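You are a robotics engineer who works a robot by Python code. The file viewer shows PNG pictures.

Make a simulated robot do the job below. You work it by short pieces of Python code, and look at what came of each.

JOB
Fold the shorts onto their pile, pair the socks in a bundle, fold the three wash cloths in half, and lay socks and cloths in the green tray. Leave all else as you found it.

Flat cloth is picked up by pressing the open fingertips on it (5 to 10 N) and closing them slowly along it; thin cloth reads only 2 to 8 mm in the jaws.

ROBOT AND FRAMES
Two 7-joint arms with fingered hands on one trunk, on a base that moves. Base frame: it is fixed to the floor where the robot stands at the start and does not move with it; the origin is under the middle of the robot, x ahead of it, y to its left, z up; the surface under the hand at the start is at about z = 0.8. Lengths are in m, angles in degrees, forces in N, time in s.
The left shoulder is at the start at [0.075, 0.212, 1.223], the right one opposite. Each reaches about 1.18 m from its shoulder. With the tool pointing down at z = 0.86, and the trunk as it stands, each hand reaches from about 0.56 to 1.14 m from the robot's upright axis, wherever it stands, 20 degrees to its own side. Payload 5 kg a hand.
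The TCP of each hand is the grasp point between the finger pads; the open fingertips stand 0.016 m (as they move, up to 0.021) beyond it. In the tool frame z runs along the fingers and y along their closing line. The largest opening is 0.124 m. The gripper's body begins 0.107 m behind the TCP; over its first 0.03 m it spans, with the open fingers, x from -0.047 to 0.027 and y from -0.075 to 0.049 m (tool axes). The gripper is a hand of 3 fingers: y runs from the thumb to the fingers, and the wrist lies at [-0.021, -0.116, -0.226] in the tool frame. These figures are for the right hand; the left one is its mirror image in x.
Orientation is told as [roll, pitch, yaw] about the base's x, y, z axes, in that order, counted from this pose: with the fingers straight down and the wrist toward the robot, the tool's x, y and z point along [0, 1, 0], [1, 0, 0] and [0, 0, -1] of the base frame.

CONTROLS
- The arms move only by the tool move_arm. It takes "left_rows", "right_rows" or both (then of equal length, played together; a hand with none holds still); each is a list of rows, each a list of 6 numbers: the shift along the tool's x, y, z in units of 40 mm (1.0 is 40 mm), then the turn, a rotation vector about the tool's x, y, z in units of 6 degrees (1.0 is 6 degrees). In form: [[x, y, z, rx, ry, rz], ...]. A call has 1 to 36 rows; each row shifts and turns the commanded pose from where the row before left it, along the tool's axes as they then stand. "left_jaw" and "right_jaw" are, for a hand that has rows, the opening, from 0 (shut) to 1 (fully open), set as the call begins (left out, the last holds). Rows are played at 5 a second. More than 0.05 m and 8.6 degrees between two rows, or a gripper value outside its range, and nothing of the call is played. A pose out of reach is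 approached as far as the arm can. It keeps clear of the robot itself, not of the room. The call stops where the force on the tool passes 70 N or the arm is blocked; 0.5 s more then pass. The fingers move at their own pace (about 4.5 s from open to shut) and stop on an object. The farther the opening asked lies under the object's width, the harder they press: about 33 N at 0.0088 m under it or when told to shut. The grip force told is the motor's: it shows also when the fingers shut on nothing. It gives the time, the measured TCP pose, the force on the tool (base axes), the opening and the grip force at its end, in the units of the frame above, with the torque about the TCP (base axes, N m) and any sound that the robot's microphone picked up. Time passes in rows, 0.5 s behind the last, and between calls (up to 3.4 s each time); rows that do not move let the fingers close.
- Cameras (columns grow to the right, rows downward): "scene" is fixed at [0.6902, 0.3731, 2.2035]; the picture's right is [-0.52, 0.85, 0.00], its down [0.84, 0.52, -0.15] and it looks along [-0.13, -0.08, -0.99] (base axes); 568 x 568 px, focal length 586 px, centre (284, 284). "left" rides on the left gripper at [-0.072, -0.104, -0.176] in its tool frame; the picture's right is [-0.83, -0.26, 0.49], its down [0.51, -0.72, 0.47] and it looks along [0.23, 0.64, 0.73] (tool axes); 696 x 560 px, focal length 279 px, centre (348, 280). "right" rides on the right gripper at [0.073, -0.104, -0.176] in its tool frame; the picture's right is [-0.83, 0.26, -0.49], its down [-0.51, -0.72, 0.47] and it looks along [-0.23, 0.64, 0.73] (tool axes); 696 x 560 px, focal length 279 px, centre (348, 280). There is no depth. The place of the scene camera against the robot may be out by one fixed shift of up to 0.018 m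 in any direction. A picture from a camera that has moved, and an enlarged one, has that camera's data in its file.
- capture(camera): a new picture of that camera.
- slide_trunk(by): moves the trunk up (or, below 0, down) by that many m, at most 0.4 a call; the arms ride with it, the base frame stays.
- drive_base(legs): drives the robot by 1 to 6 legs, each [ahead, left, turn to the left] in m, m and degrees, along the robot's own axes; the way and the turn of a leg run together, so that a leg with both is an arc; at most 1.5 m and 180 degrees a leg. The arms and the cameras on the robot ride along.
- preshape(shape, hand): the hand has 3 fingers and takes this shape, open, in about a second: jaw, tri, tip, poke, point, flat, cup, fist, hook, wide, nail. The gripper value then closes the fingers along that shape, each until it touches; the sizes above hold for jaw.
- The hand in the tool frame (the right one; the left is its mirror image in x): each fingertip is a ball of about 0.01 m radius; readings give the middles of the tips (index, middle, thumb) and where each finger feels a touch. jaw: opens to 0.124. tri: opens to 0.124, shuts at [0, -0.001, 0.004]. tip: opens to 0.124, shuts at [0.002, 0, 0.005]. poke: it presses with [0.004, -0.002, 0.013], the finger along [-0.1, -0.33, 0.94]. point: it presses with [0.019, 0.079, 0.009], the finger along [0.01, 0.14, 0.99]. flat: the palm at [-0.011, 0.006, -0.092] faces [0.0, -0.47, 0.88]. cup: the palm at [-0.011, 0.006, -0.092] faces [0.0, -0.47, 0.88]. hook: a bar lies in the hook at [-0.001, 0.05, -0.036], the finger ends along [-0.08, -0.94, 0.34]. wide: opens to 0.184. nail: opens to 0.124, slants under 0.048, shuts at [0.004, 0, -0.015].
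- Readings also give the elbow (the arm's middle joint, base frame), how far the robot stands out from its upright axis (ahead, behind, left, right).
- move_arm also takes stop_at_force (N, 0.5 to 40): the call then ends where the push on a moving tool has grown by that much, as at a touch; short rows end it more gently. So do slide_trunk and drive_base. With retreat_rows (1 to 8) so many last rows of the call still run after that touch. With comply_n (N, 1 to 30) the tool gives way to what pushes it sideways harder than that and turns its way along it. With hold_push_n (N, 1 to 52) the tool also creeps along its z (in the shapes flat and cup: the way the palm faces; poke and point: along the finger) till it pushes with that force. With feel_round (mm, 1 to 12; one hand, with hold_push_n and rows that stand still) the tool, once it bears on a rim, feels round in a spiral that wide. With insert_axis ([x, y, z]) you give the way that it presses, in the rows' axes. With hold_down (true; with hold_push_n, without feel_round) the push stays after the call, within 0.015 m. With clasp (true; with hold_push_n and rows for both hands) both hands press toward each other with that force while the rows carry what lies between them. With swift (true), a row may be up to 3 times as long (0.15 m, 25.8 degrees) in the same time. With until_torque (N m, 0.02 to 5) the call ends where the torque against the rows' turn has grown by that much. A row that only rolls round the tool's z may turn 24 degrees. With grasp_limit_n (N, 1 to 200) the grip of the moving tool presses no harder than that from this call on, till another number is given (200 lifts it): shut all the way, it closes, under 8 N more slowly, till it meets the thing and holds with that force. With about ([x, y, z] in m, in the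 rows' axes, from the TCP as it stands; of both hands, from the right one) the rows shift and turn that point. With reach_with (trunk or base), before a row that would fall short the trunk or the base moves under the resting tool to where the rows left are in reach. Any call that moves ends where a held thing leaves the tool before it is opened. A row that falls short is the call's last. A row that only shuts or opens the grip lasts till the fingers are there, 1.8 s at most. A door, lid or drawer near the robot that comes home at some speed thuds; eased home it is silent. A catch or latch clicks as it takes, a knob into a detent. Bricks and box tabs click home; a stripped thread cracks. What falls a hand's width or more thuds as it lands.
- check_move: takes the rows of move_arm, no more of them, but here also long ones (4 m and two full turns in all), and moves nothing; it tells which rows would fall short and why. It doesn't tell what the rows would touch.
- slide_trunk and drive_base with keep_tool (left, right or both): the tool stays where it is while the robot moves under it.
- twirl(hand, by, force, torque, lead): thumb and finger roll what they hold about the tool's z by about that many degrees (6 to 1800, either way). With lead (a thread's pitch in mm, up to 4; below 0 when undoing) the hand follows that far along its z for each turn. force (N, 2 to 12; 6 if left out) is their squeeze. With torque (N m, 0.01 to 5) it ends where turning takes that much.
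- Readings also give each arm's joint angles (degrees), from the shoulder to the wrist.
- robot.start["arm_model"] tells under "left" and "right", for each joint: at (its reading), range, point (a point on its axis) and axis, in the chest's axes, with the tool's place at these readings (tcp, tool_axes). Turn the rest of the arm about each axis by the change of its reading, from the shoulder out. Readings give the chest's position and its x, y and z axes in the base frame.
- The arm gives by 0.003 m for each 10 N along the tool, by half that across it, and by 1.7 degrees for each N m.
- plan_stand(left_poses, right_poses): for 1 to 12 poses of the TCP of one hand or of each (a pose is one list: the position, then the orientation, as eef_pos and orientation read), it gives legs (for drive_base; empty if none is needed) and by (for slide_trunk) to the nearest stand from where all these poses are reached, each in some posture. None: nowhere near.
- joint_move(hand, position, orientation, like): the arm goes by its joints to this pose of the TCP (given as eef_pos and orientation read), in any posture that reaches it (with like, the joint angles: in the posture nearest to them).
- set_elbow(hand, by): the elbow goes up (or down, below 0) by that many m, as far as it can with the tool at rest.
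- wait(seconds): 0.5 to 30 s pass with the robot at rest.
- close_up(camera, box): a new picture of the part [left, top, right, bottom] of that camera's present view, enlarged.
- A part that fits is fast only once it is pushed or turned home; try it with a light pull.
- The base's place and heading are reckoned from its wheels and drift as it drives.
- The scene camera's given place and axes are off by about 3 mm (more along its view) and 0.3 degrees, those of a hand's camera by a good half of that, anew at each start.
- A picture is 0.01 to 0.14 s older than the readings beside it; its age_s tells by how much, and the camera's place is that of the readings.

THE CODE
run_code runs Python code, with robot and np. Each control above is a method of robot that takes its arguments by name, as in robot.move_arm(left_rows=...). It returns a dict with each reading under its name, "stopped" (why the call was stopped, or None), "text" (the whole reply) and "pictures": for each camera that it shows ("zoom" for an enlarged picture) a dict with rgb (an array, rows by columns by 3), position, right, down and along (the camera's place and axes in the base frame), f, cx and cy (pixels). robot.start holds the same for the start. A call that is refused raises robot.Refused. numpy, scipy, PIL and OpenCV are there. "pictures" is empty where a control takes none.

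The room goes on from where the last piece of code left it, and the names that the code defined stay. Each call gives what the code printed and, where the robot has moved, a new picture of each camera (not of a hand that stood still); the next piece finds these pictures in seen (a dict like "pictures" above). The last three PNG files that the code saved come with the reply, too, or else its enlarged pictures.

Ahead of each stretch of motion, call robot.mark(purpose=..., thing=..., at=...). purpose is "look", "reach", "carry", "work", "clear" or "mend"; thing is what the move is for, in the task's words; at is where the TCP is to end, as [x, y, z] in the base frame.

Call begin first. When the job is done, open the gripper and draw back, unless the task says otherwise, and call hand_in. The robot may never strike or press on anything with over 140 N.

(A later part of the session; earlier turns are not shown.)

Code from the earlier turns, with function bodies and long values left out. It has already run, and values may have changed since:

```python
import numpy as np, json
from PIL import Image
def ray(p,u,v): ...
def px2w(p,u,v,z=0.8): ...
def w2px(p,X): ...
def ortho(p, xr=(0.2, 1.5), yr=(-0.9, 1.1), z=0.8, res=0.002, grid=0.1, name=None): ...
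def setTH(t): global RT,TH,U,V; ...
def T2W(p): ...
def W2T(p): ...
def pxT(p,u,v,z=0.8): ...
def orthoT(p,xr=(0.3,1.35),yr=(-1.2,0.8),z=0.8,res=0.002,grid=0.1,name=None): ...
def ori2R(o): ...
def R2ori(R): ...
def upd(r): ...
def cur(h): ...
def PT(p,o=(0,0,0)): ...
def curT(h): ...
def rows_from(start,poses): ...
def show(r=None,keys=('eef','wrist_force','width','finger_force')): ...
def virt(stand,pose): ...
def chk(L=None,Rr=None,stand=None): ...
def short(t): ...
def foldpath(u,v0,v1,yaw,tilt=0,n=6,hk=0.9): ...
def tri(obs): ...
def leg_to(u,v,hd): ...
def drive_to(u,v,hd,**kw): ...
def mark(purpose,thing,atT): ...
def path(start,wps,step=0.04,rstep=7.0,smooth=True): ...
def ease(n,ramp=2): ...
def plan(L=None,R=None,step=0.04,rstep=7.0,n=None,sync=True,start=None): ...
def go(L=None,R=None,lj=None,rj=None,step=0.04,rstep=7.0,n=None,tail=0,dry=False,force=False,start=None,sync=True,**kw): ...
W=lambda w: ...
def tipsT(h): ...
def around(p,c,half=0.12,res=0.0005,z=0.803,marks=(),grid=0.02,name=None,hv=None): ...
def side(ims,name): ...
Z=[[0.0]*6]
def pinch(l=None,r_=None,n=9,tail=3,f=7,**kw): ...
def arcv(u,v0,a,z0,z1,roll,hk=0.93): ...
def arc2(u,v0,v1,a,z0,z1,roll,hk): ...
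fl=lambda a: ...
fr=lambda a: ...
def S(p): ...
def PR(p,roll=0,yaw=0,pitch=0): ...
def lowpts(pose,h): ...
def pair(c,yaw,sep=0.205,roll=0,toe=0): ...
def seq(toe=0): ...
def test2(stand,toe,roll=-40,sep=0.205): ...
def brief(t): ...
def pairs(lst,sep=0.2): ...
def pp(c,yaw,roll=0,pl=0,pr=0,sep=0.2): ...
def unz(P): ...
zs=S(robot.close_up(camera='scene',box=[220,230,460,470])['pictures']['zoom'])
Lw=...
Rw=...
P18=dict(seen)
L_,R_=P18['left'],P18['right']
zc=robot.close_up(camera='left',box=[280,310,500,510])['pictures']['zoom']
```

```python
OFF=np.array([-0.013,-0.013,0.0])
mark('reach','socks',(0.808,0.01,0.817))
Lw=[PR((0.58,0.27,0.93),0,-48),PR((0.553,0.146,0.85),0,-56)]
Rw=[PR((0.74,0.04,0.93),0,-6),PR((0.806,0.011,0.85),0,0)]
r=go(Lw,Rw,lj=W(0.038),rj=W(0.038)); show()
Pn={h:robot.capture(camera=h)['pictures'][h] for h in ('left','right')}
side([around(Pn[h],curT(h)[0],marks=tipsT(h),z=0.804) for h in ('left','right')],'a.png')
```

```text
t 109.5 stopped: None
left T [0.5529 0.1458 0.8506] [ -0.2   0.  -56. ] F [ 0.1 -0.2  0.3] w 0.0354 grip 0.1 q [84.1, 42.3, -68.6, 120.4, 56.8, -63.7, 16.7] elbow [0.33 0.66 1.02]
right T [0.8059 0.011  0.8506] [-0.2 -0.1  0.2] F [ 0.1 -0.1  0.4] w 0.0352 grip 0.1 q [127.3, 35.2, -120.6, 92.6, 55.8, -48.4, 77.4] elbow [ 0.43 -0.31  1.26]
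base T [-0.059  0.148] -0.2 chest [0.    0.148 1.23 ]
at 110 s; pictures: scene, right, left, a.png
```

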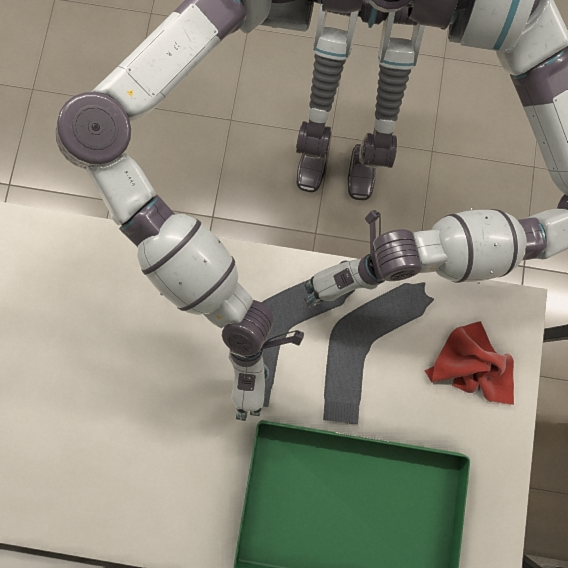

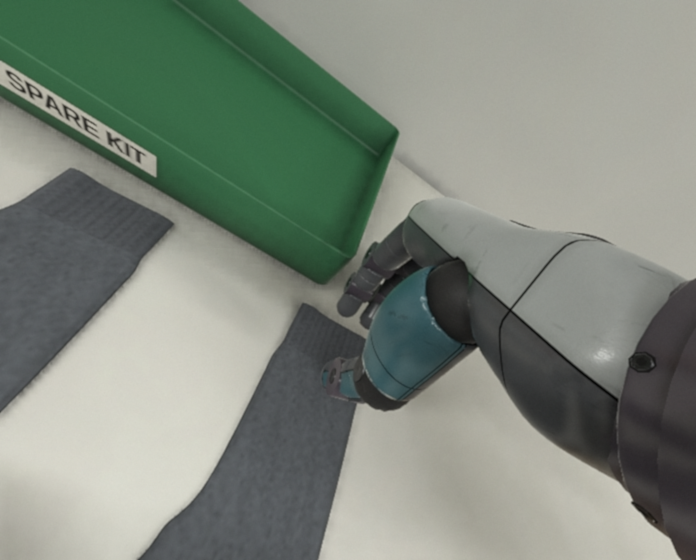

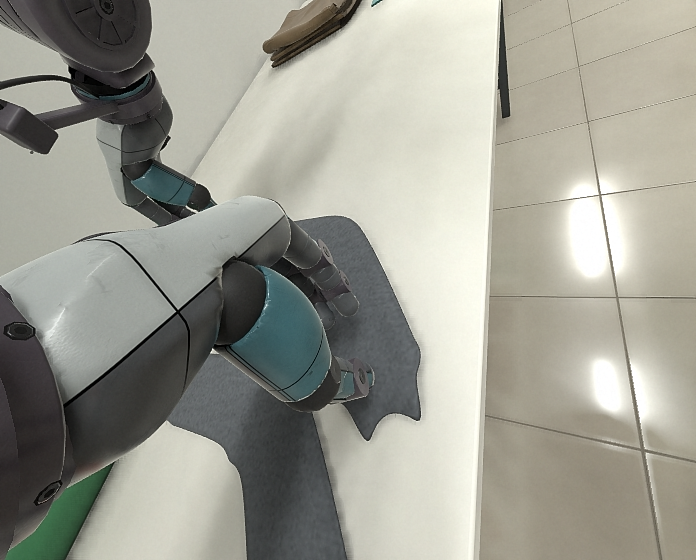

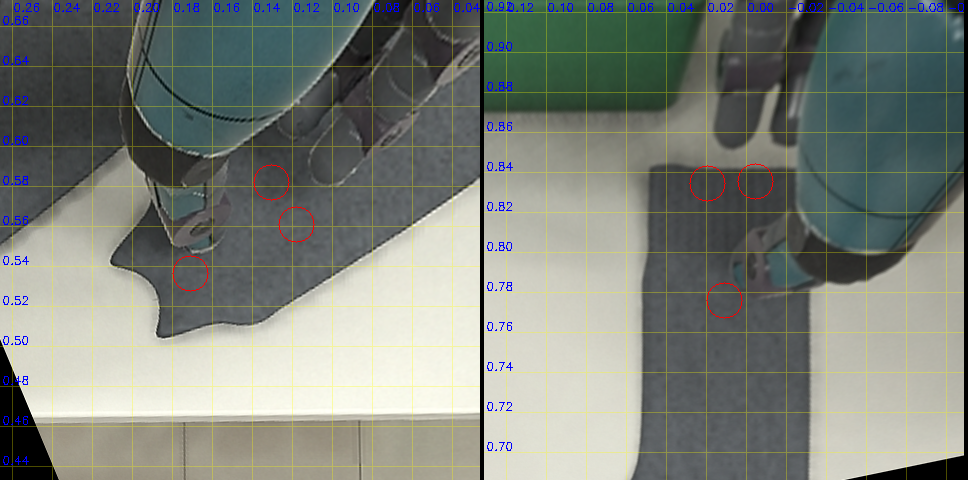

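```python
def press(L=None,R=None,f=7,n=5,step=0.02):
    go(L,R,step=step)
    kw={}
    if L: kw['left_rows']=Z*n
    if R: kw['right_rows']=Z*n
    return upd(robot.move_arm(hold_push_n=f,**kw))
r=press([PR((0.552,0.147,0.824),0,-56)],[PR((0.801,0.011,0.824),0,0)]); show()
r=pinch(0.015,-0.015,n=7,tail=3); show(); print(r['left_fingertips'],r['right_fingertips'])
def handzoom(name='a.png'):
    y1=robot.close_up(camera='left',box=[270,250,450,430])['pictures']['zoom']
    y2=robot.close_up(camera='right',box=[260,250,440,430])['pictures']['zoom']
    side([y1['rgb'],y2['rgb']],name)
handzoom()
```

```text
t 112.0 stopped: None
left T [0.5518 0.1471 0.8166] [  0.4  -0.2 -56. ] F [0.8 0.3 7.3] w 0.0358 grip 0.1 q [81.1, 42.3, -69.8, 118.9, 53.4, -61.0, 15.8] elbow [0.32 0.66 1.  ]
right T [0.8008 0.0115 0.8125] [ 0.4  0.  -0.3] F [-0.3 -0.7  4.7] w 0.0356 grip 0.0 q [123.8, 34.6, -121.1, 91.4, 52.1, -46.9, 80.7] elbow [ 0.43 -0.31  1.24]
base T [-0.059  0.148] -0.2 chest [-1.000e-03  1.480e-01  1.232e+00]
>> left_mean force: [0.16, 0.24, 3.1]
>> right_mean force: [0.29, -0.17, 1.13]
t 114.5 stopped: None
left T [0.5599 0.1352 0.8167] [  0.3  -0.3 -56. ] F [-0.9  0.2  4.3] w 0.0 grip 33.0 q [81.5, 40.5, -69.8, 117.4, 53.3, -61.4, 15.7] elbow [0.33 0.65 1.  ]
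right T [0.7857 0.0117 0.8123] [ 0.4  0.  -0.3] F [-0.9  0.7  5.3] w 0.0 grip 33.5 q [123.8, 35.8, -120.7, 94.0, 50.5, -48.1, 82.2] elbow [ 0.42 -0.32  1.24]
base T [-0.059  0.148] -0.2 chest [-1.000e-03  1.480e-01  1.232e+00]
>> left_mean force: [-0.35, -0.06, 6.63]
>> right_mean force: [-0.17, 0.23, 6.8]
[[-0.0096, 0.0017, 0.0045], [0.018, 0.0034, 0.0055], [0.0035, -0.0034, 0.0034]] [[0.0086, 0.0038, 0.0049], [-0.0156, 0.0032, 0.0038], [-0.0012, -0.0107, 0.0038]]
at 115 s; pictures: scene, right, left, a.png
```

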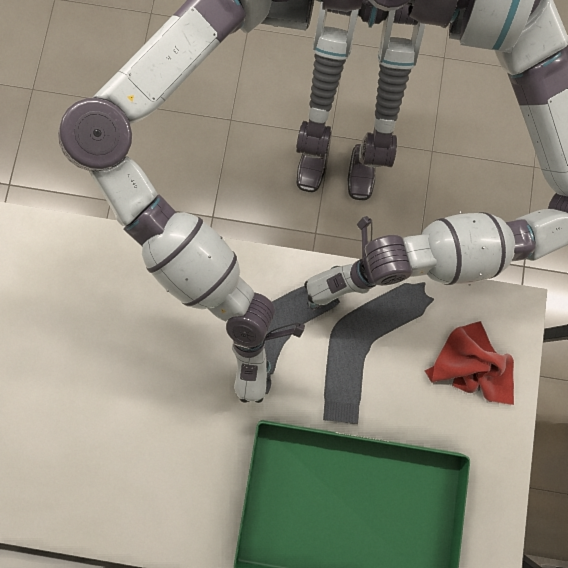

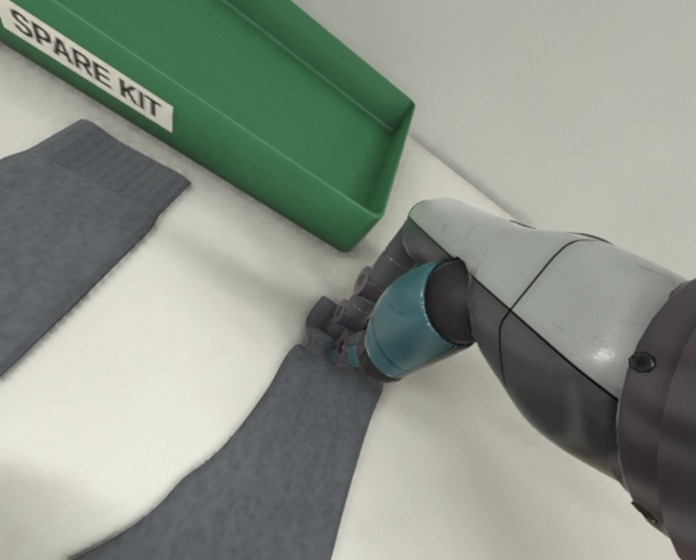

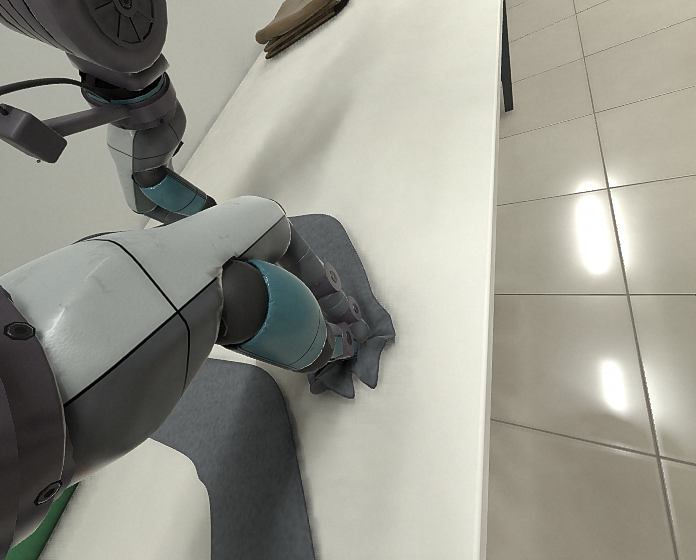

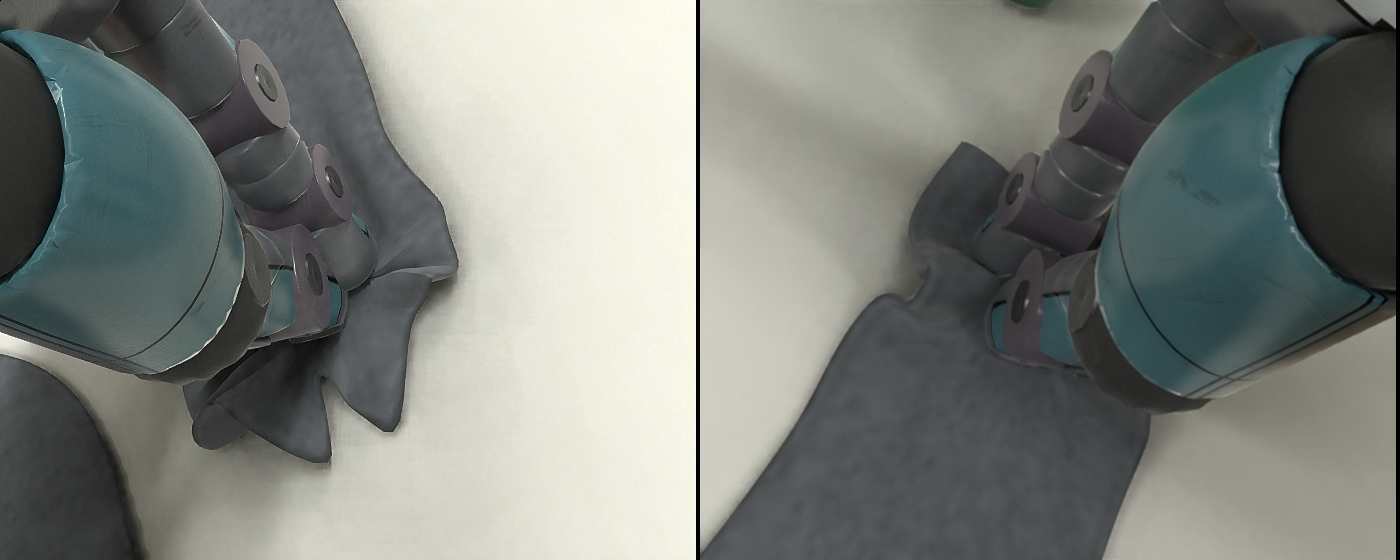

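```python
mark('carry','socks',(0.789,0.224,0.822))
Lw=[PR((0.555,0.14,0.89),0,-56),PR((0.53,0.185,0.935),0,-54),PR((0.513,0.25,0.93),0,-52)]
Rw=[PR((0.781,0.018,0.886),0,0),PR((0.76,0.073,0.931),0,1),PR((0.747,0.146,0.926),0,2)]
r=go(Lw,Rw,step=0.025); show()
```

```text
t 117.2 stopped: None
left T [0.514  0.2496 0.9283] [  0.1   0.5 -52. ] F [ 0.1 -0.2  0.1] w 0.0 grip 33.0 q [85.1, 56.7, -61.3, 131.0, 65.9, -66.3, 17.4] elbow [0.27 0.74 1.08]
right T [0.7476 0.1456 0.9222] [-0.2  0.1  1.8] F [-0.2  0.1  0.3] w 0.0 grip 33.1 q [131.7, 27.0, -116.2, 100.3, 58.4, -59.5, 85.5] elbow [ 0.45 -0.25  1.31]
base T [-0.059  0.148] -0.2 chest [1.000e-03 1.470e-01 1.231e+00]
at 117 s; pictures: scene, right, left
```

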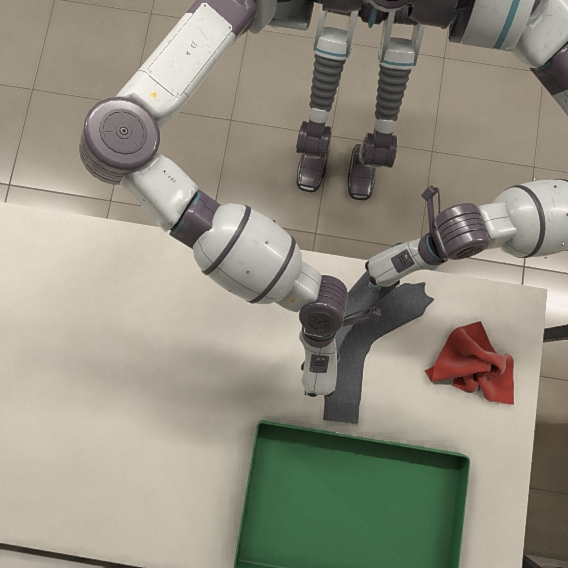

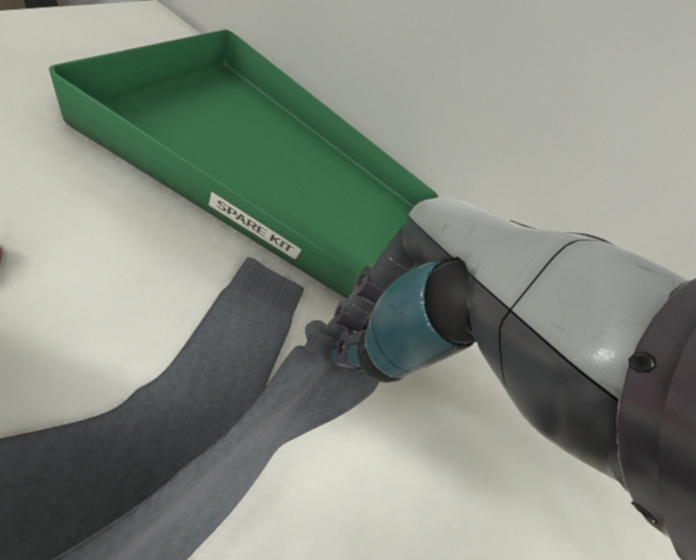

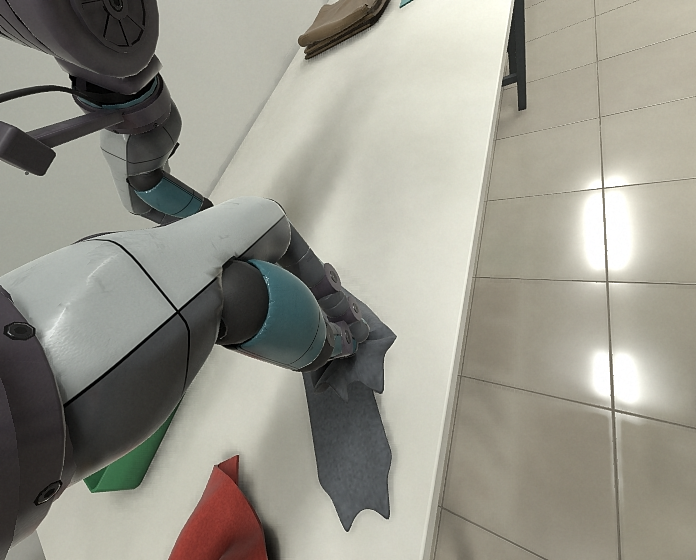

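```python
Lw=[PR((0.532,0.285,0.872),0,-52),PR((0.553,0.327,0.825),0,-52)]
Rw=[PR((0.767,0.182,0.868),0,2),PR((0.789,0.224,0.821),0,2)]
r=go(Lw,Rw,step=0.02); show()
```

```text
t 120.2 stopped: None
left T [0.5529 0.3265 0.8246] [ -0.1  -0.5 -52.1] F [ 0.2 -0.3  0.9] w 0.0 grip 33.3 q [77.0, 62.7, -63.8, 121.2, 67.1, -51.8, 2.6] elbow [0.21 0.77 1.07]
right T [0.7882 0.2242 0.8214] [-0.2  0.2  2.3] F [-0.1  0.   0.7] w 0.0 grip 33.0 q [122.2, 15.3, -117.0, 85.0, 54.7, -55.3, 86.9] elbow [ 0.49 -0.16  1.23]
base T [-0.059  0.148] -0.2 chest [0.    0.148 1.23 ]
at 120 s; pictures: scene, right, left
```

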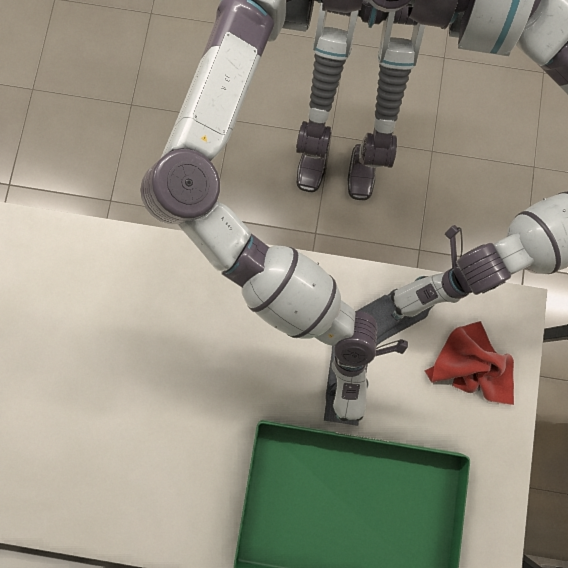

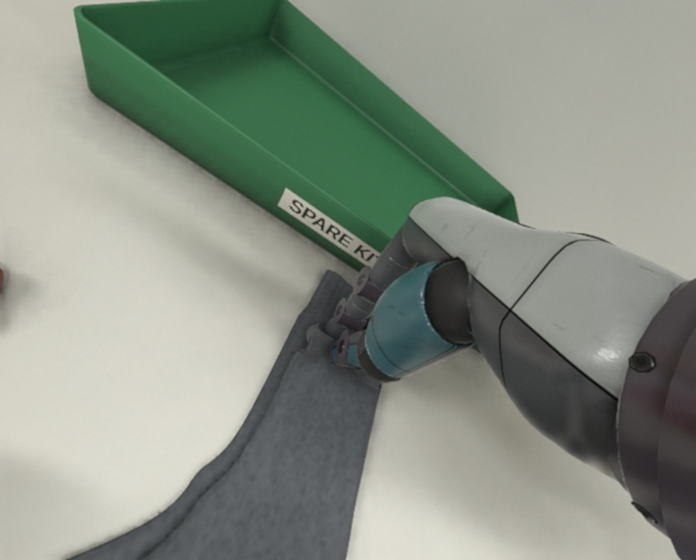

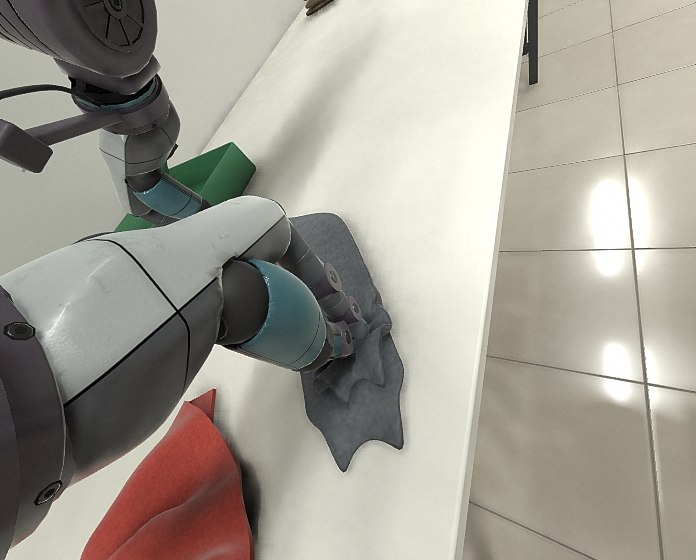

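```python
r=go([PR((0.554,0.331,0.8225),0,-52)],[PR((0.789,0.232,0.8185),0,2)],n=2)
mark('clear','socks',(0.68,0.21,0.9))
r=go([PR((0.546,0.342,0.8225),0,-52)],[PR((0.801,0.232,0.8185),0,2)],lj=W(0.038),rj=W(0.036),n=6); show()
Lw=[PR((0.546,0.345,0.86),0,-52),PR((0.54,0.48,0.96),0,-40)]
Rw=[PR((0.795,0.231,0.858),0,2),PR((0.70,0.17,0.94),0,-15)]
r=go(Lw,Rw,step=0.035); show()
```

```text
t 122.5 stopped: None
left T [0.5458 0.341  0.8227] [ -0.2   0.2 -52.1] F [0.1 0.1 0.1] w 0.0372 grip 0.1 q [76.4, 64.5, -63.6, 121.5, 68.4, -51.4, 1.3] elbow [0.2  0.78 1.07]
right T [0.8003 0.2328 0.8182] [-0.2  0.2  1.8] F [-0.1  0.2  0.4] w 0.037 grip 0.0 q [121.2, 13.8, -116.3, 81.9, 55.4, -55.2, 85.7] elbow [ 0.49 -0.15  1.23]
base T [-0.059  0.148] -0.2 chest [0.    0.148 1.23 ]
t 124.6 stopped: None
left T [0.5382 0.4805 0.9601] [  0.4  -0.2 -39.6] F [-0.2 -0.   0.2] w 0.0372 grip 0.1 q [81.0, 82.2, -55.1, 124.4, 83.8, -53.7, 1.1] elbow [0.1  0.83 1.18]
right T [0.7007 0.168  0.9396] [  0.2  -0.1 -14.8] F [ 0.  -0.2  0.6] w 0.0368 grip 0.1 q [132.5, 23.1, -114.4, 105.2, 59.6, -74.7, 105.3] elbow [ 0.46 -0.22  1.32]
base T [-0.059  0.148] -0.2 chest [-0.     0.148  1.233]
at 125 s; pictures: scene, right, left
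```

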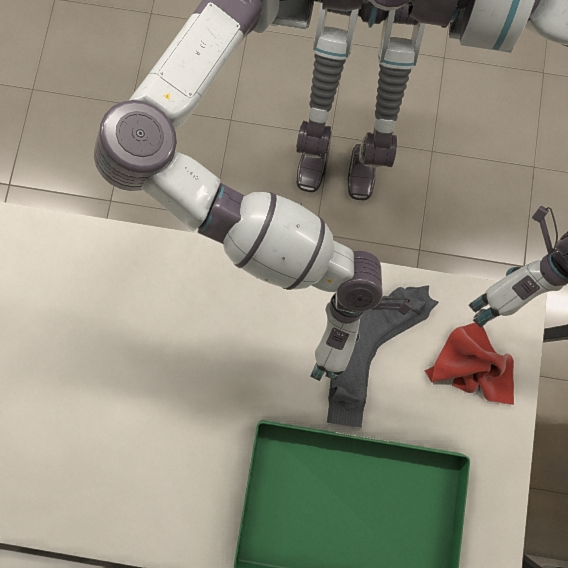

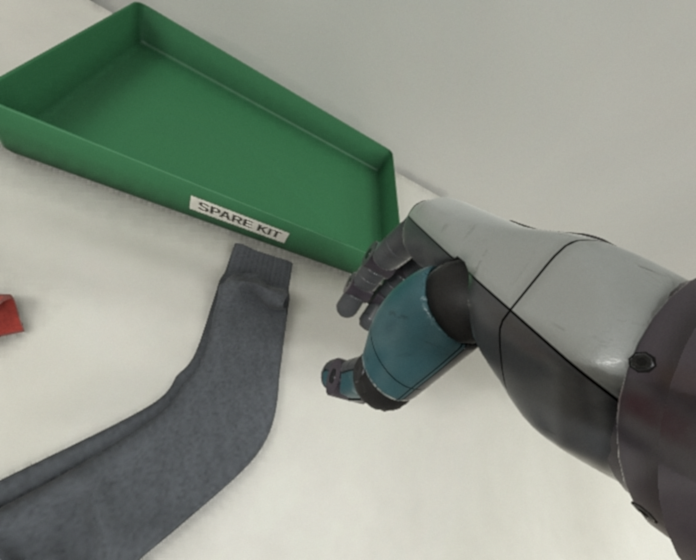

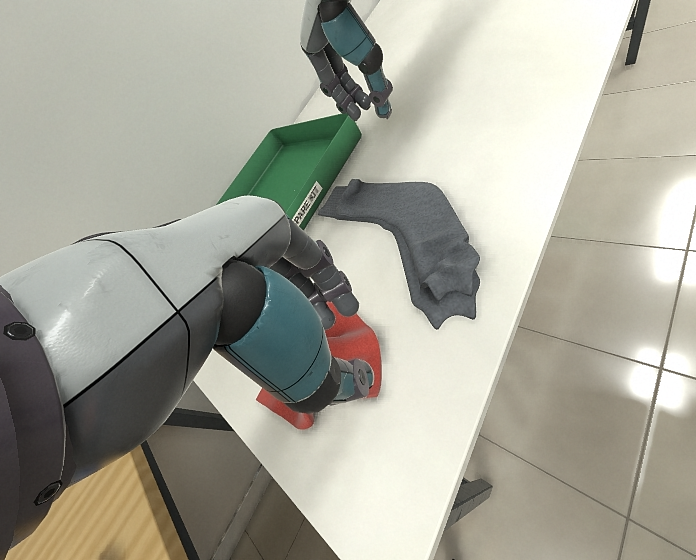

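```python
P19=dict(seen)
zs=S(robot.close_up(camera='scene',box=[300,270,470,440])['pictures']['zoom'])
zl=robot.close_up(camera='left',box=[300,160,520,350])['pictures']['zoom']
side([orthoT(p,xr=(0.47,0.9),yr=(0.12,0.47),res=0.0008,grid=0.05,z=0.807) for p in (zs,zl,P19['right'])],'a.png')
zr=robot.close_up(camera='right',box=[170,220,330,380])['pictures']['zoom']
side([zl['rgb'],zr['rgb']],'b.png')
```

```text
at 125 s; pictures: a.png, b.png
```

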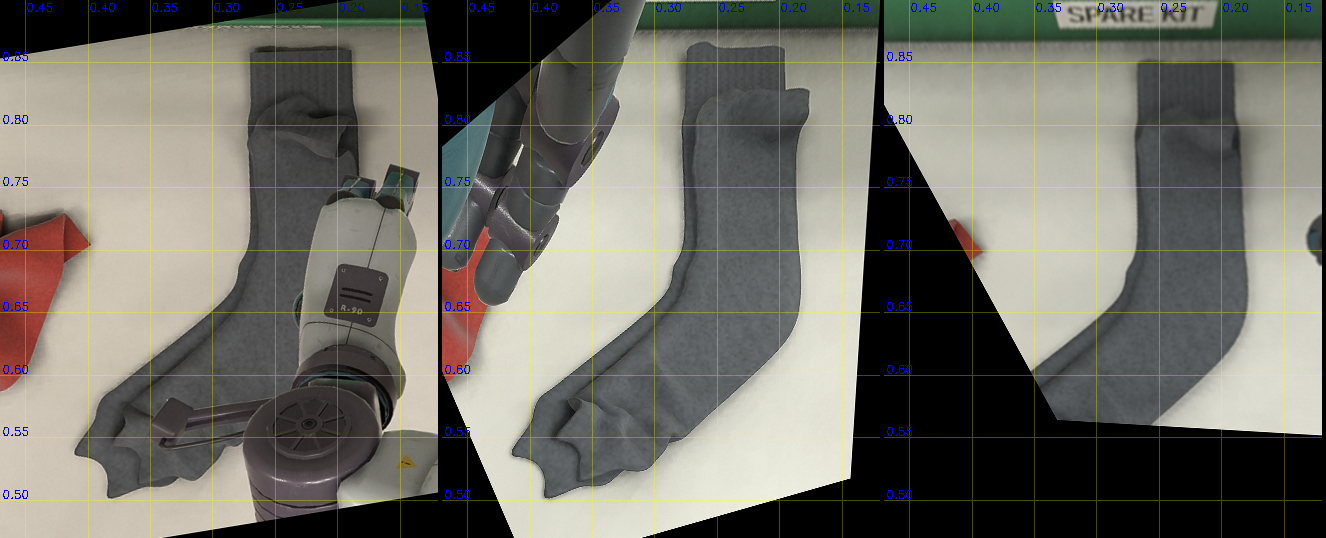

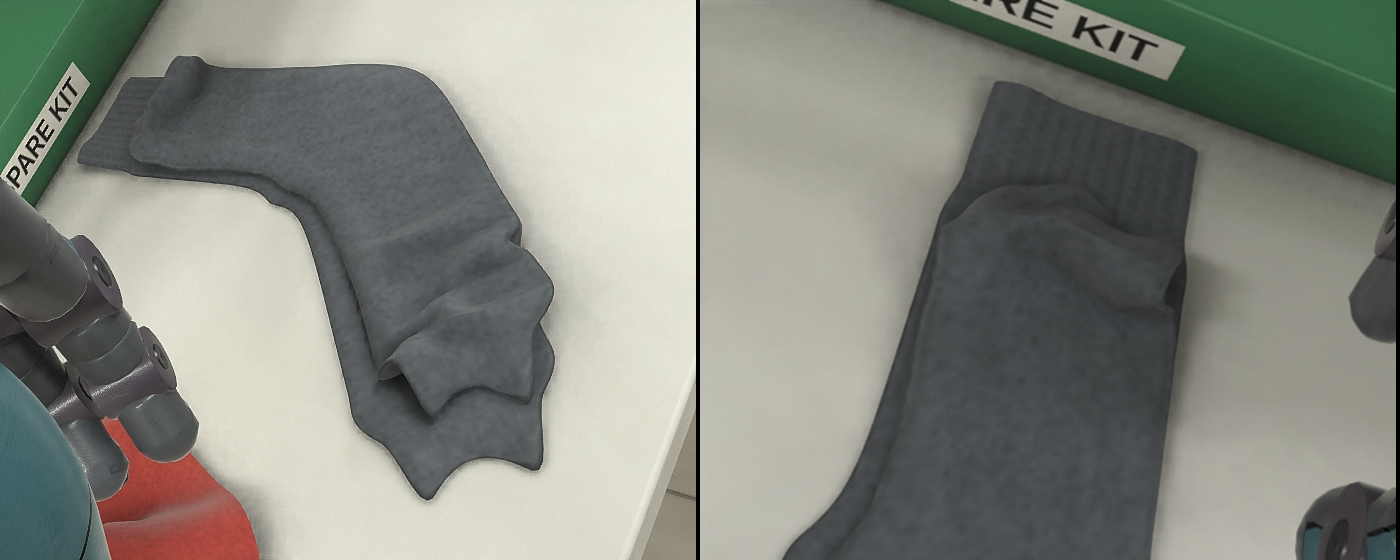

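```python
mark('reach','socks',(0.648,0.235,0.817))
r=go(None,[PR((0.655,0.225,0.87),0,-24),PR((0.648,0.236,0.827),0,-25)],rj=W(0.058),step=0.03)
r=upd(robot.move_arm(right_rows=Z*6,hold_push_n=8)); show()
r=pinch(None,0,n=10,tail=3,f=8); show(); print(r['right_fingertips'])
```

```text
t 127.7 stopped: None
left T [0.5379 0.4802 0.9605] [  0.5  -0.1 -39.6] F [-0.3 -0.2  0. ] w 0.0372 grip 0.1 q [81.2, 82.2, -54.9, 124.5, 83.8, -54.0, 1.2] elbow [0.1  0.83 1.18]
right T [0.648  0.2373 0.8152] [ -0.2   0.  -25.1] F [-0.1 -0.3  5.9] w 0.0562 grip 0.1 q [122.5, 11.5, -117.1, 101.2, 55.3, -82.3, 124.5] elbow [ 0.49 -0.13  1.24]
base T [-0.059  0.148] -0.2 chest [-1.000e-03  1.470e-01  1.231e+00]
>> left_mean force: [-0.06, -0.26, -0.09]
>> right_mean force: [0.04, -0.02, 1.7]
t 133.1 stopped: None
left T [0.5379 0.4801 0.9606] [  0.5  -0.1 -39.6] F [-0.1 -0.1  0. ] w 0.0372 grip 0.0 q [81.2, 82.2, -54.9, 124.5, 83.8, -54.0, 1.2] elbow [0.1  0.83 1.18]
right T [0.6483 0.237  0.8157] [ -0.2   0.1 -25.1] F [-0.8 -0.6  8.4] w 0.0 grip 32.6 q [122.5, 11.6, -116.9, 101.1, 55.4, -82.4, 124.3] elbow [ 0.49 -0.13  1.24]
base T [-0.059  0.148] -0.2 chest [-1.000e-03  1.470e-01  1.231e+00]
>> left_mean force: [-0.06, -0.18, -0.13]
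>> right_mean force: [-0.2, 0.01, 8.02]
[[0.0086, 0.0062, 0.0052], [-0.0139, 0.0059, 0.0049], [-0.0015, -0.0152, 0.0036]]
at 133 s; pictures: scene, right
```

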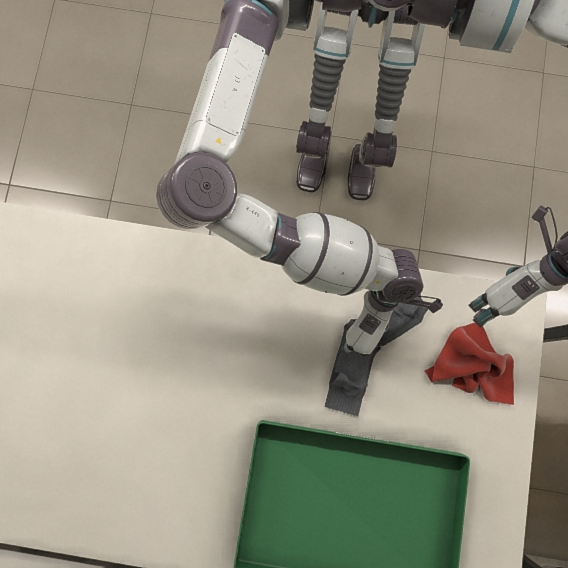

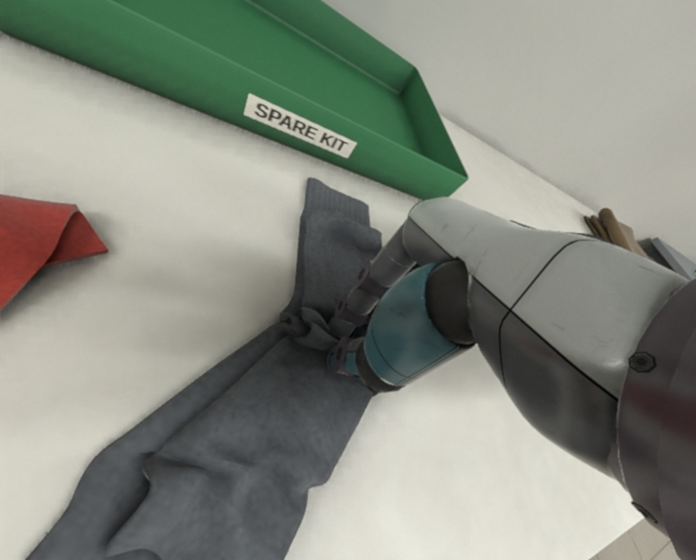

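```python
mark('work','socks',(0.66,-0.10,0.835))
r=go(None,[PR((0.65,0.235,0.95),0,-24),PR((0.68,0.17,1.045),0,-18),PR((0.78,0.02,1.05),0,-6),PR((0.87,-0.09,1.04),0,0)],step=0.03); show()
Pn={h:robot.capture(camera=h)['pictures'][h] for h in ('left',)}
Image.fromarray(Pn['left']['rgb']).save('a.png')
```

```text
t 138.0 stopped: None
left T [0.5382 0.4803 0.9602] [  0.5  -0.1 -39.6] F [-0.3 -0.2  0.3] w 0.0372 grip 0.1 q [81.1, 82.1, -55.0, 124.5, 83.7, -53.9, 1.2] elbow [0.1  0.83 1.18]
right T [ 0.8705 -0.0899  1.0375] [ 0.2 -0.2  0.3] F [0.4 0.1 0.1] w 0.0 grip 32.8 q [133.1, 42.0, -108.2, 82.7, 75.1, -55.5, 48.1] elbow [ 0.39 -0.36  1.31]
base T [-0.059  0.148] -0.2 chest [-0.     0.147  1.232]
at 138 s; pictures: scene, right, a.png
```

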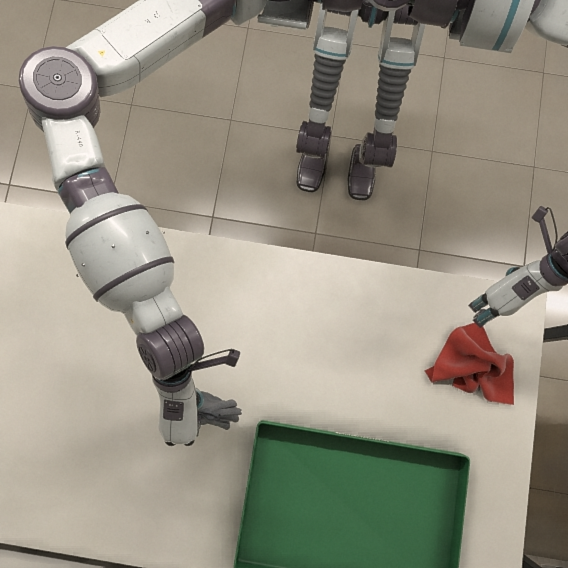

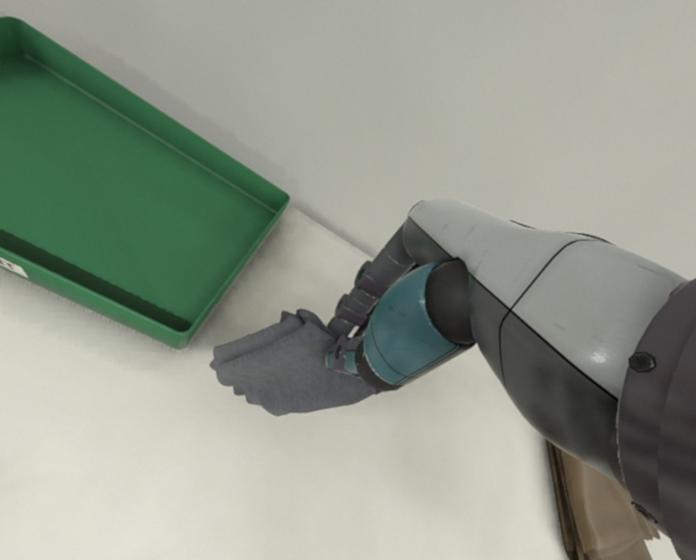

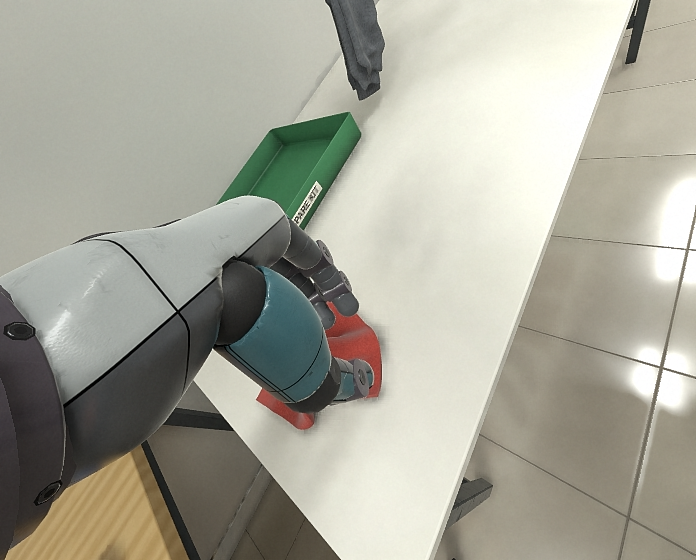

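```python
r=go(None,[PR((0.83,-0.09,0.99),0,0,-8),PR((0.745,-0.09,0.905),0,0,-20),PR((0.665,-0.09,0.843),0,0,-32),PR((0.645,-0.09,0.832),0,0,-34)],step=0.025); show()
mark('clear','socks',(0.68,-0.11,0.92))
r=upd(robot.move_arm(right_rows=Z*5,right_jaw=W(0.03)))
r=go(None,[PR((0.625,-0.09,0.862),0,0,-30),PR((0.68,-0.11,0.93),0,0,-8)],step=0.03); show()
```

```text
t 142.2 stopped: None
left T [0.5385 0.4804 0.9599] [  0.5  -0.1 -39.6] F [-0.3 -0.1  0. ] w 0.0372 grip 0.1 q [81.1, 82.1, -55.0, 124.4, 83.7, -53.9, 1.1] elbow [0.1  0.83 1.18]
right T [ 0.6443 -0.0895  0.8322] [ -0.2 -33.8  -0.1] F [0.3 0.2 0.8] w 0.0 grip 33.0 q [105.3, 62.5, -113.8, 125.4, -16.5, -65.2, 108.3] elbow [ 0.26 -0.47  1.15]
base T [-0.059  0.148] -0.2 chest [-0.     0.148  1.232]
t 145.9 stopped: None
left T [0.5385 0.4804 0.96  ] [  0.5  -0.1 -39.6] F [0.1 0.3 0.2] w 0.0372 grip 0.1 q [81.1, 82.1, -55.0, 124.4, 83.7, -53.9, 1.2] elbow [0.1  0.83 1.18]
right T [ 0.6799 -0.11    0.9296] [-0.2 -8.1  0.3] F [ 0.3 -0.1  0.6] w 0.0302 grip 0.0 q [126.8, 62.3, -111.3, 119.5, 41.3, -57.0, 75.9] elbow [ 0.27 -0.47  1.25]
base T [-0.059  0.148] -0.2 chest [-0.     0.148  1.232]
at 146 s; pictures: scene, right
```

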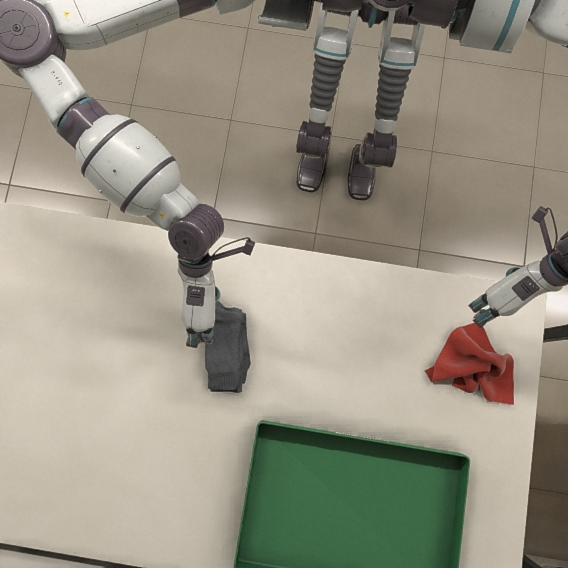

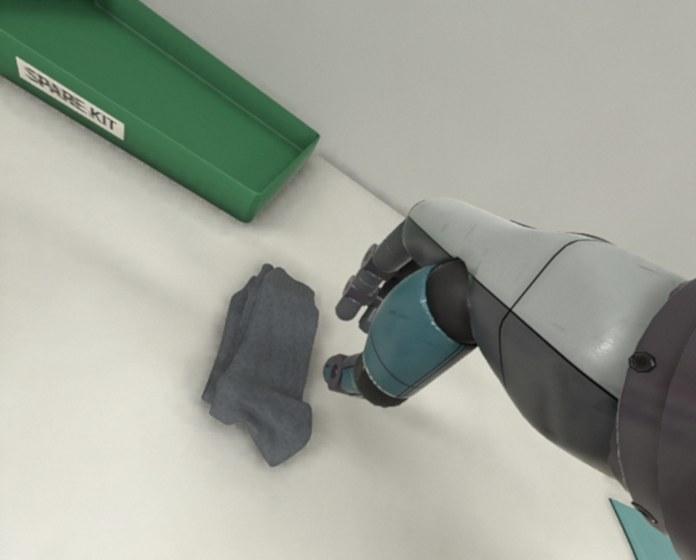

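```python
P20=dict(seen)
zs=S(robot.close_up(camera='scene',box=[170,285,290,405])['pictures']['zoom'])
zr=robot.close_up(camera='right',box=[150,250,370,480])['pictures']['zoom']
side([orthoT(p,xr=(0.58,0.9),yr=(-0.2,0.05),res=0.0006,grid=0.02,z=0.812) for p in (zs,zr)]+[zr['rgb']],'a.png')
```

```text
at 146 s; pictures: a.png
```

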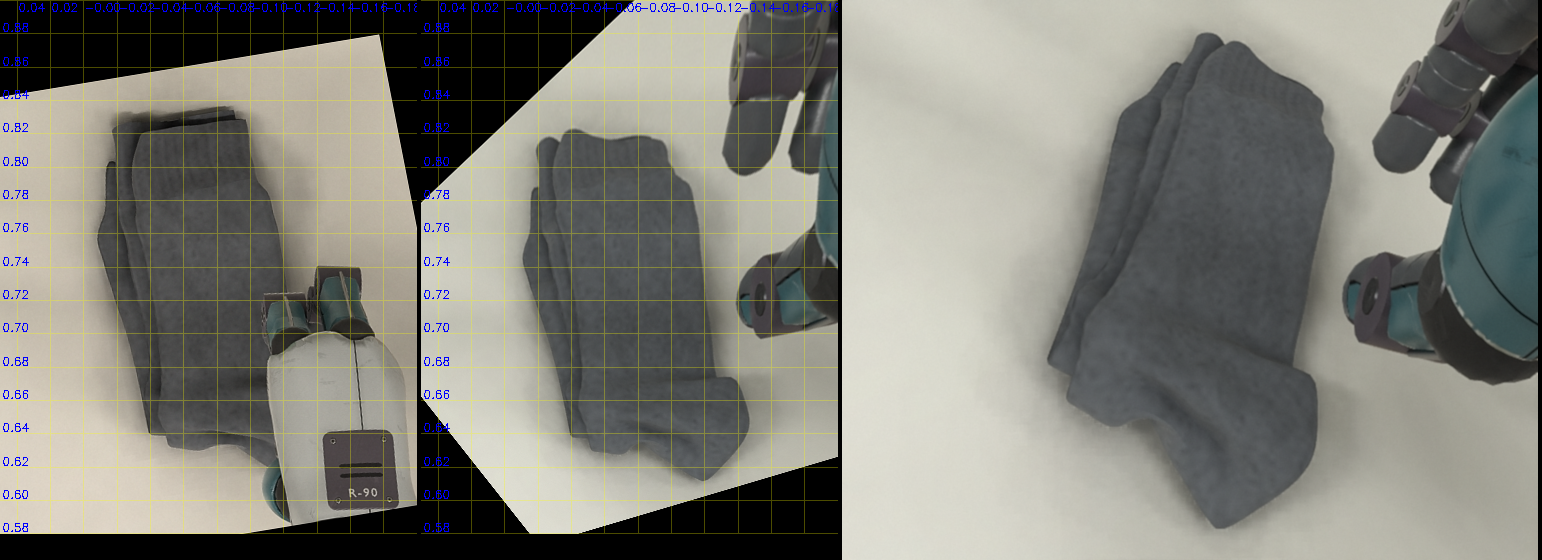

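```python
mark('reach','socks',(0.724,-0.056,0.82))
r=go(None,[PR((0.72,-0.062,0.87),0,5),PR((0.724,-0.055,0.831),0,6)],rj=W(0.072),step=0.02,tail=1)
r=upd(robot.move_arm(right_rows=Z*6,hold_push_n=9)); show()
r=pinch(None,0,n=12,tail=3,f=9); show(); print(r['right_fingertips'])
```

```text
t 149.7 stopped: None
left T [0.5381 0.4804 0.9602] [  0.5  -0.1 -39.6] F [0.  0.1 0.1] w 0.0372 grip 0.1 q [81.3, 82.2, -54.9, 124.5, 83.8, -54.0, 1.2] elbow [0.1  0.83 1.18]
right T [ 0.7247 -0.0546  0.8191] [-0.  -0.1  5.9] F [ 0.3 -0.7  5.8] w 0.0716 grip 0.3 q [119.5, 49.8, -113.2, 104.7, 46.7, -49.0, 70.7] elbow [ 0.35 -0.41  1.21]
base T [-0.059  0.148] -0.2 chest [-0.     0.148  1.231]
>> left_mean force: [0.0, 0.0, 0.2]
>> right_mean force: [0.23, -0.05, 2.91]
t 155.9 stopped: None
left T [0.5379 0.4804 0.9605] [  0.5  -0.1 -39.6] F [-0.1  0.   0. ] w 0.0372 grip 0.0 q [81.3, 82.2, -54.9, 124.5, 83.8, -54.0, 1.2] elbow [0.1  0.83 1.18]
right T [ 0.7247 -0.0547  0.8194] [-0.  -0.1  5.9] F [ 1.2 -0.4  9.4] w 0.0 grip 33.3 q [119.3, 49.8, -112.9, 104.7, 46.9, -49.1, 70.5] elbow [ 0.35 -0.41  1.21]
base T [-0.059  0.148] -0.2 chest [-1.00e-03  1.48e-01  1.23e+00]
>> left_mean force: [0.0, 0.01, 0.18]
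>> right_mean force: [0.51, 0.27, 9.06]
[[0.0082, 0.0047, 0.0048], [-0.0134, 0.0058, 0.005], [0.0005, -0.0218, 0.0057]]
at 156 s; pictures: scene, right
```

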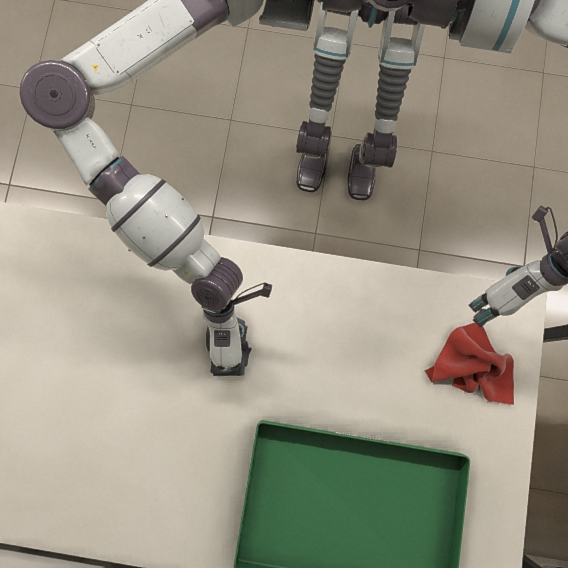

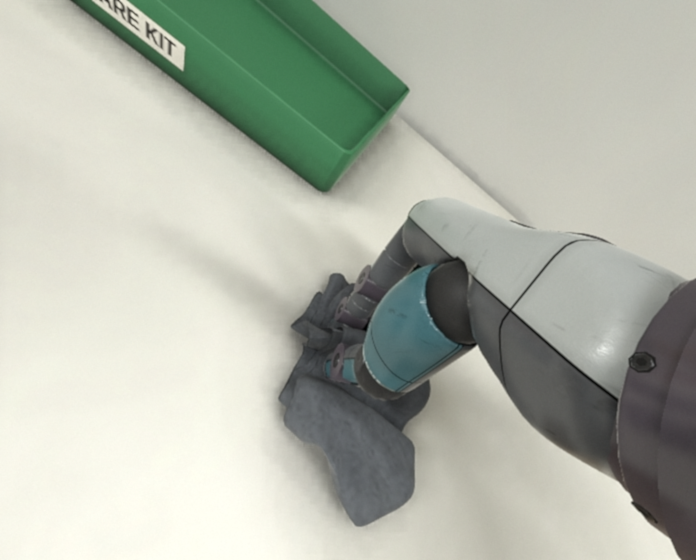

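```python
mark('work','socks',(0.75,-0.12,0.84))
r=go(None,[PR((0.735,-0.06,0.89),0,5),PR((0.79,-0.095,0.93),0,2,-4),PR((0.85,-0.12,0.92),0,0,-10)],step=0.025); show()
zl=robot.close_up(camera='left',box=[300,0,450,130])['pictures']['zoom']
zs=robot.close_up(camera='scene',box=[130,350,260,480])['pictures']['zoom']
side([zl['rgb'],zs['rgb']],'a.png')
```

```text
t 158.6 stopped: None
left T [0.5386 0.4803 0.9601] [  0.5  -0.1 -39.6] F [0.1 0.1 0. ] w 0.0372 grip 0.0 q [81.2, 82.1, -55.0, 124.5, 83.7, -54.0, 1.2] elbow [0.1  0.83 1.18]
right T [ 0.8498 -0.1214  0.9156] [-0.  -9.9 -0.1] F [0.2 0.1 0.2] w 0.0 grip 33.0 q [122.9, 49.1, -109.0, 92.1, 48.4, -45.2, 66.2] elbow [ 0.36 -0.4   1.24]
base T [-0.059  0.148] -0.2 chest [0.    0.147 1.231]
at 159 s; pictures: scene, right, a.png
```

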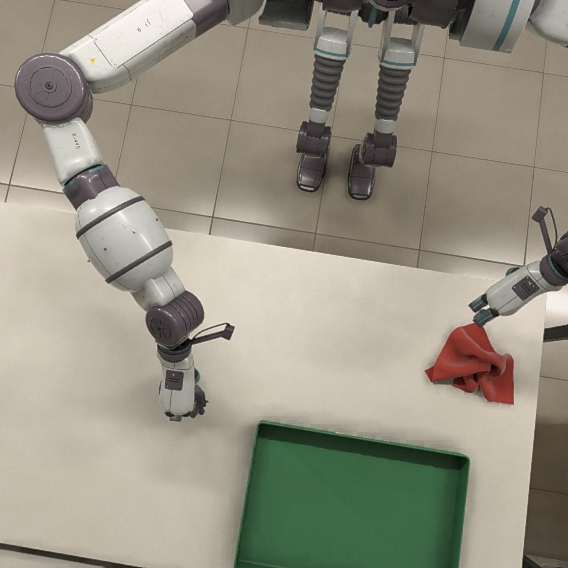

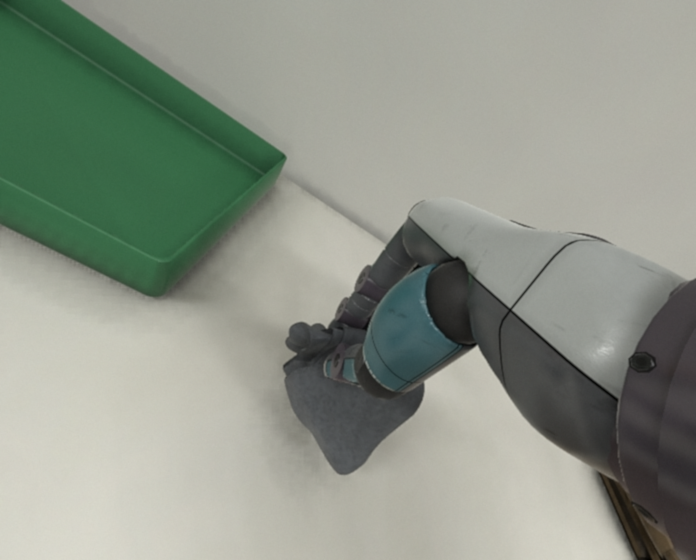

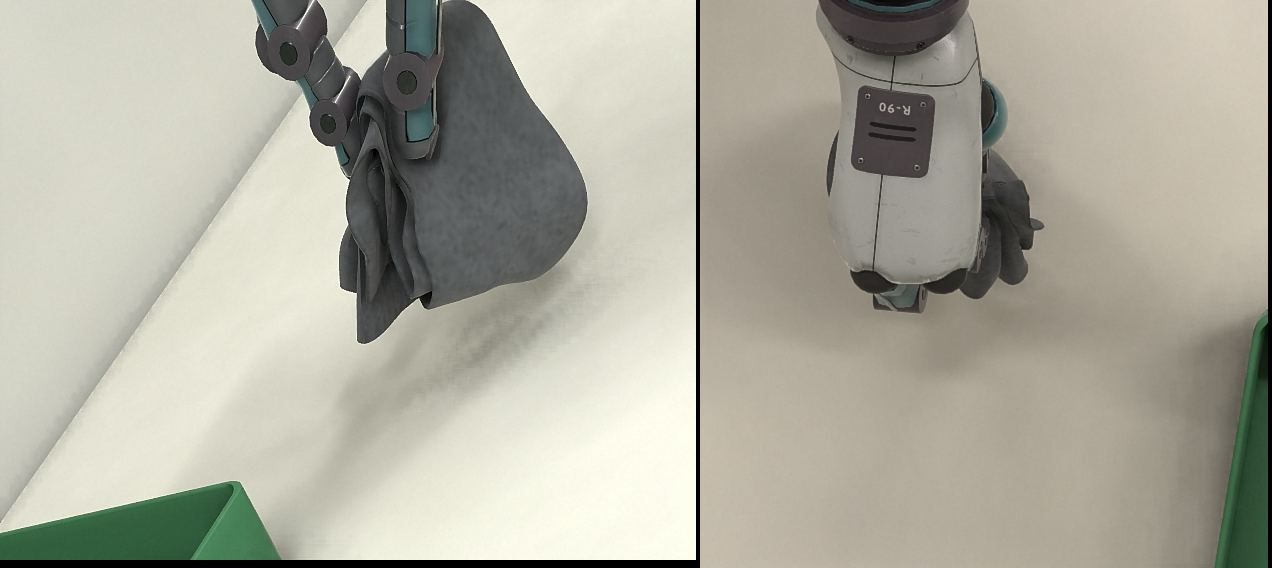

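```python
r=go(None,[PR((0.84,-0.12,0.895),0,0,-30),PR((0.795,-0.12,0.856),0,0,-42),PR((0.745,-0.12,0.838),0,0,-45)],step=0.018,rstep=6); show()
zl=robot.close_up(camera='left',box=[340,40,470,160])['pictures']['zoom']
Image.fromarray(zl['rgb']).save('a.png')
```

```text
t 163.1 stopped: None
left T [0.5385 0.4805 0.96  ] [  0.5  -0.1 -39.6] F [ 0.1 -0.3  0.2] w 0.0372 grip 0.0 q [81.3, 82.2, -54.9, 124.5, 83.8, -54.0, 1.2] elbow [0.1  0.83 1.18]
right T [ 0.7448 -0.1187  0.8378] [  0.2 -44.9  -0.1] F [ 1.1 -0.3  0.6] w 0.0 grip 33.3 q [94.4, 60.1, -99.9, 111.5, -29.7, -57.2, 112.8] elbow [ 0.26 -0.46  1.11]
base T [-0.059  0.148] -0.2 chest [0.    0.148 1.23 ]
at 163 s; pictures: scene, right, a.png
```

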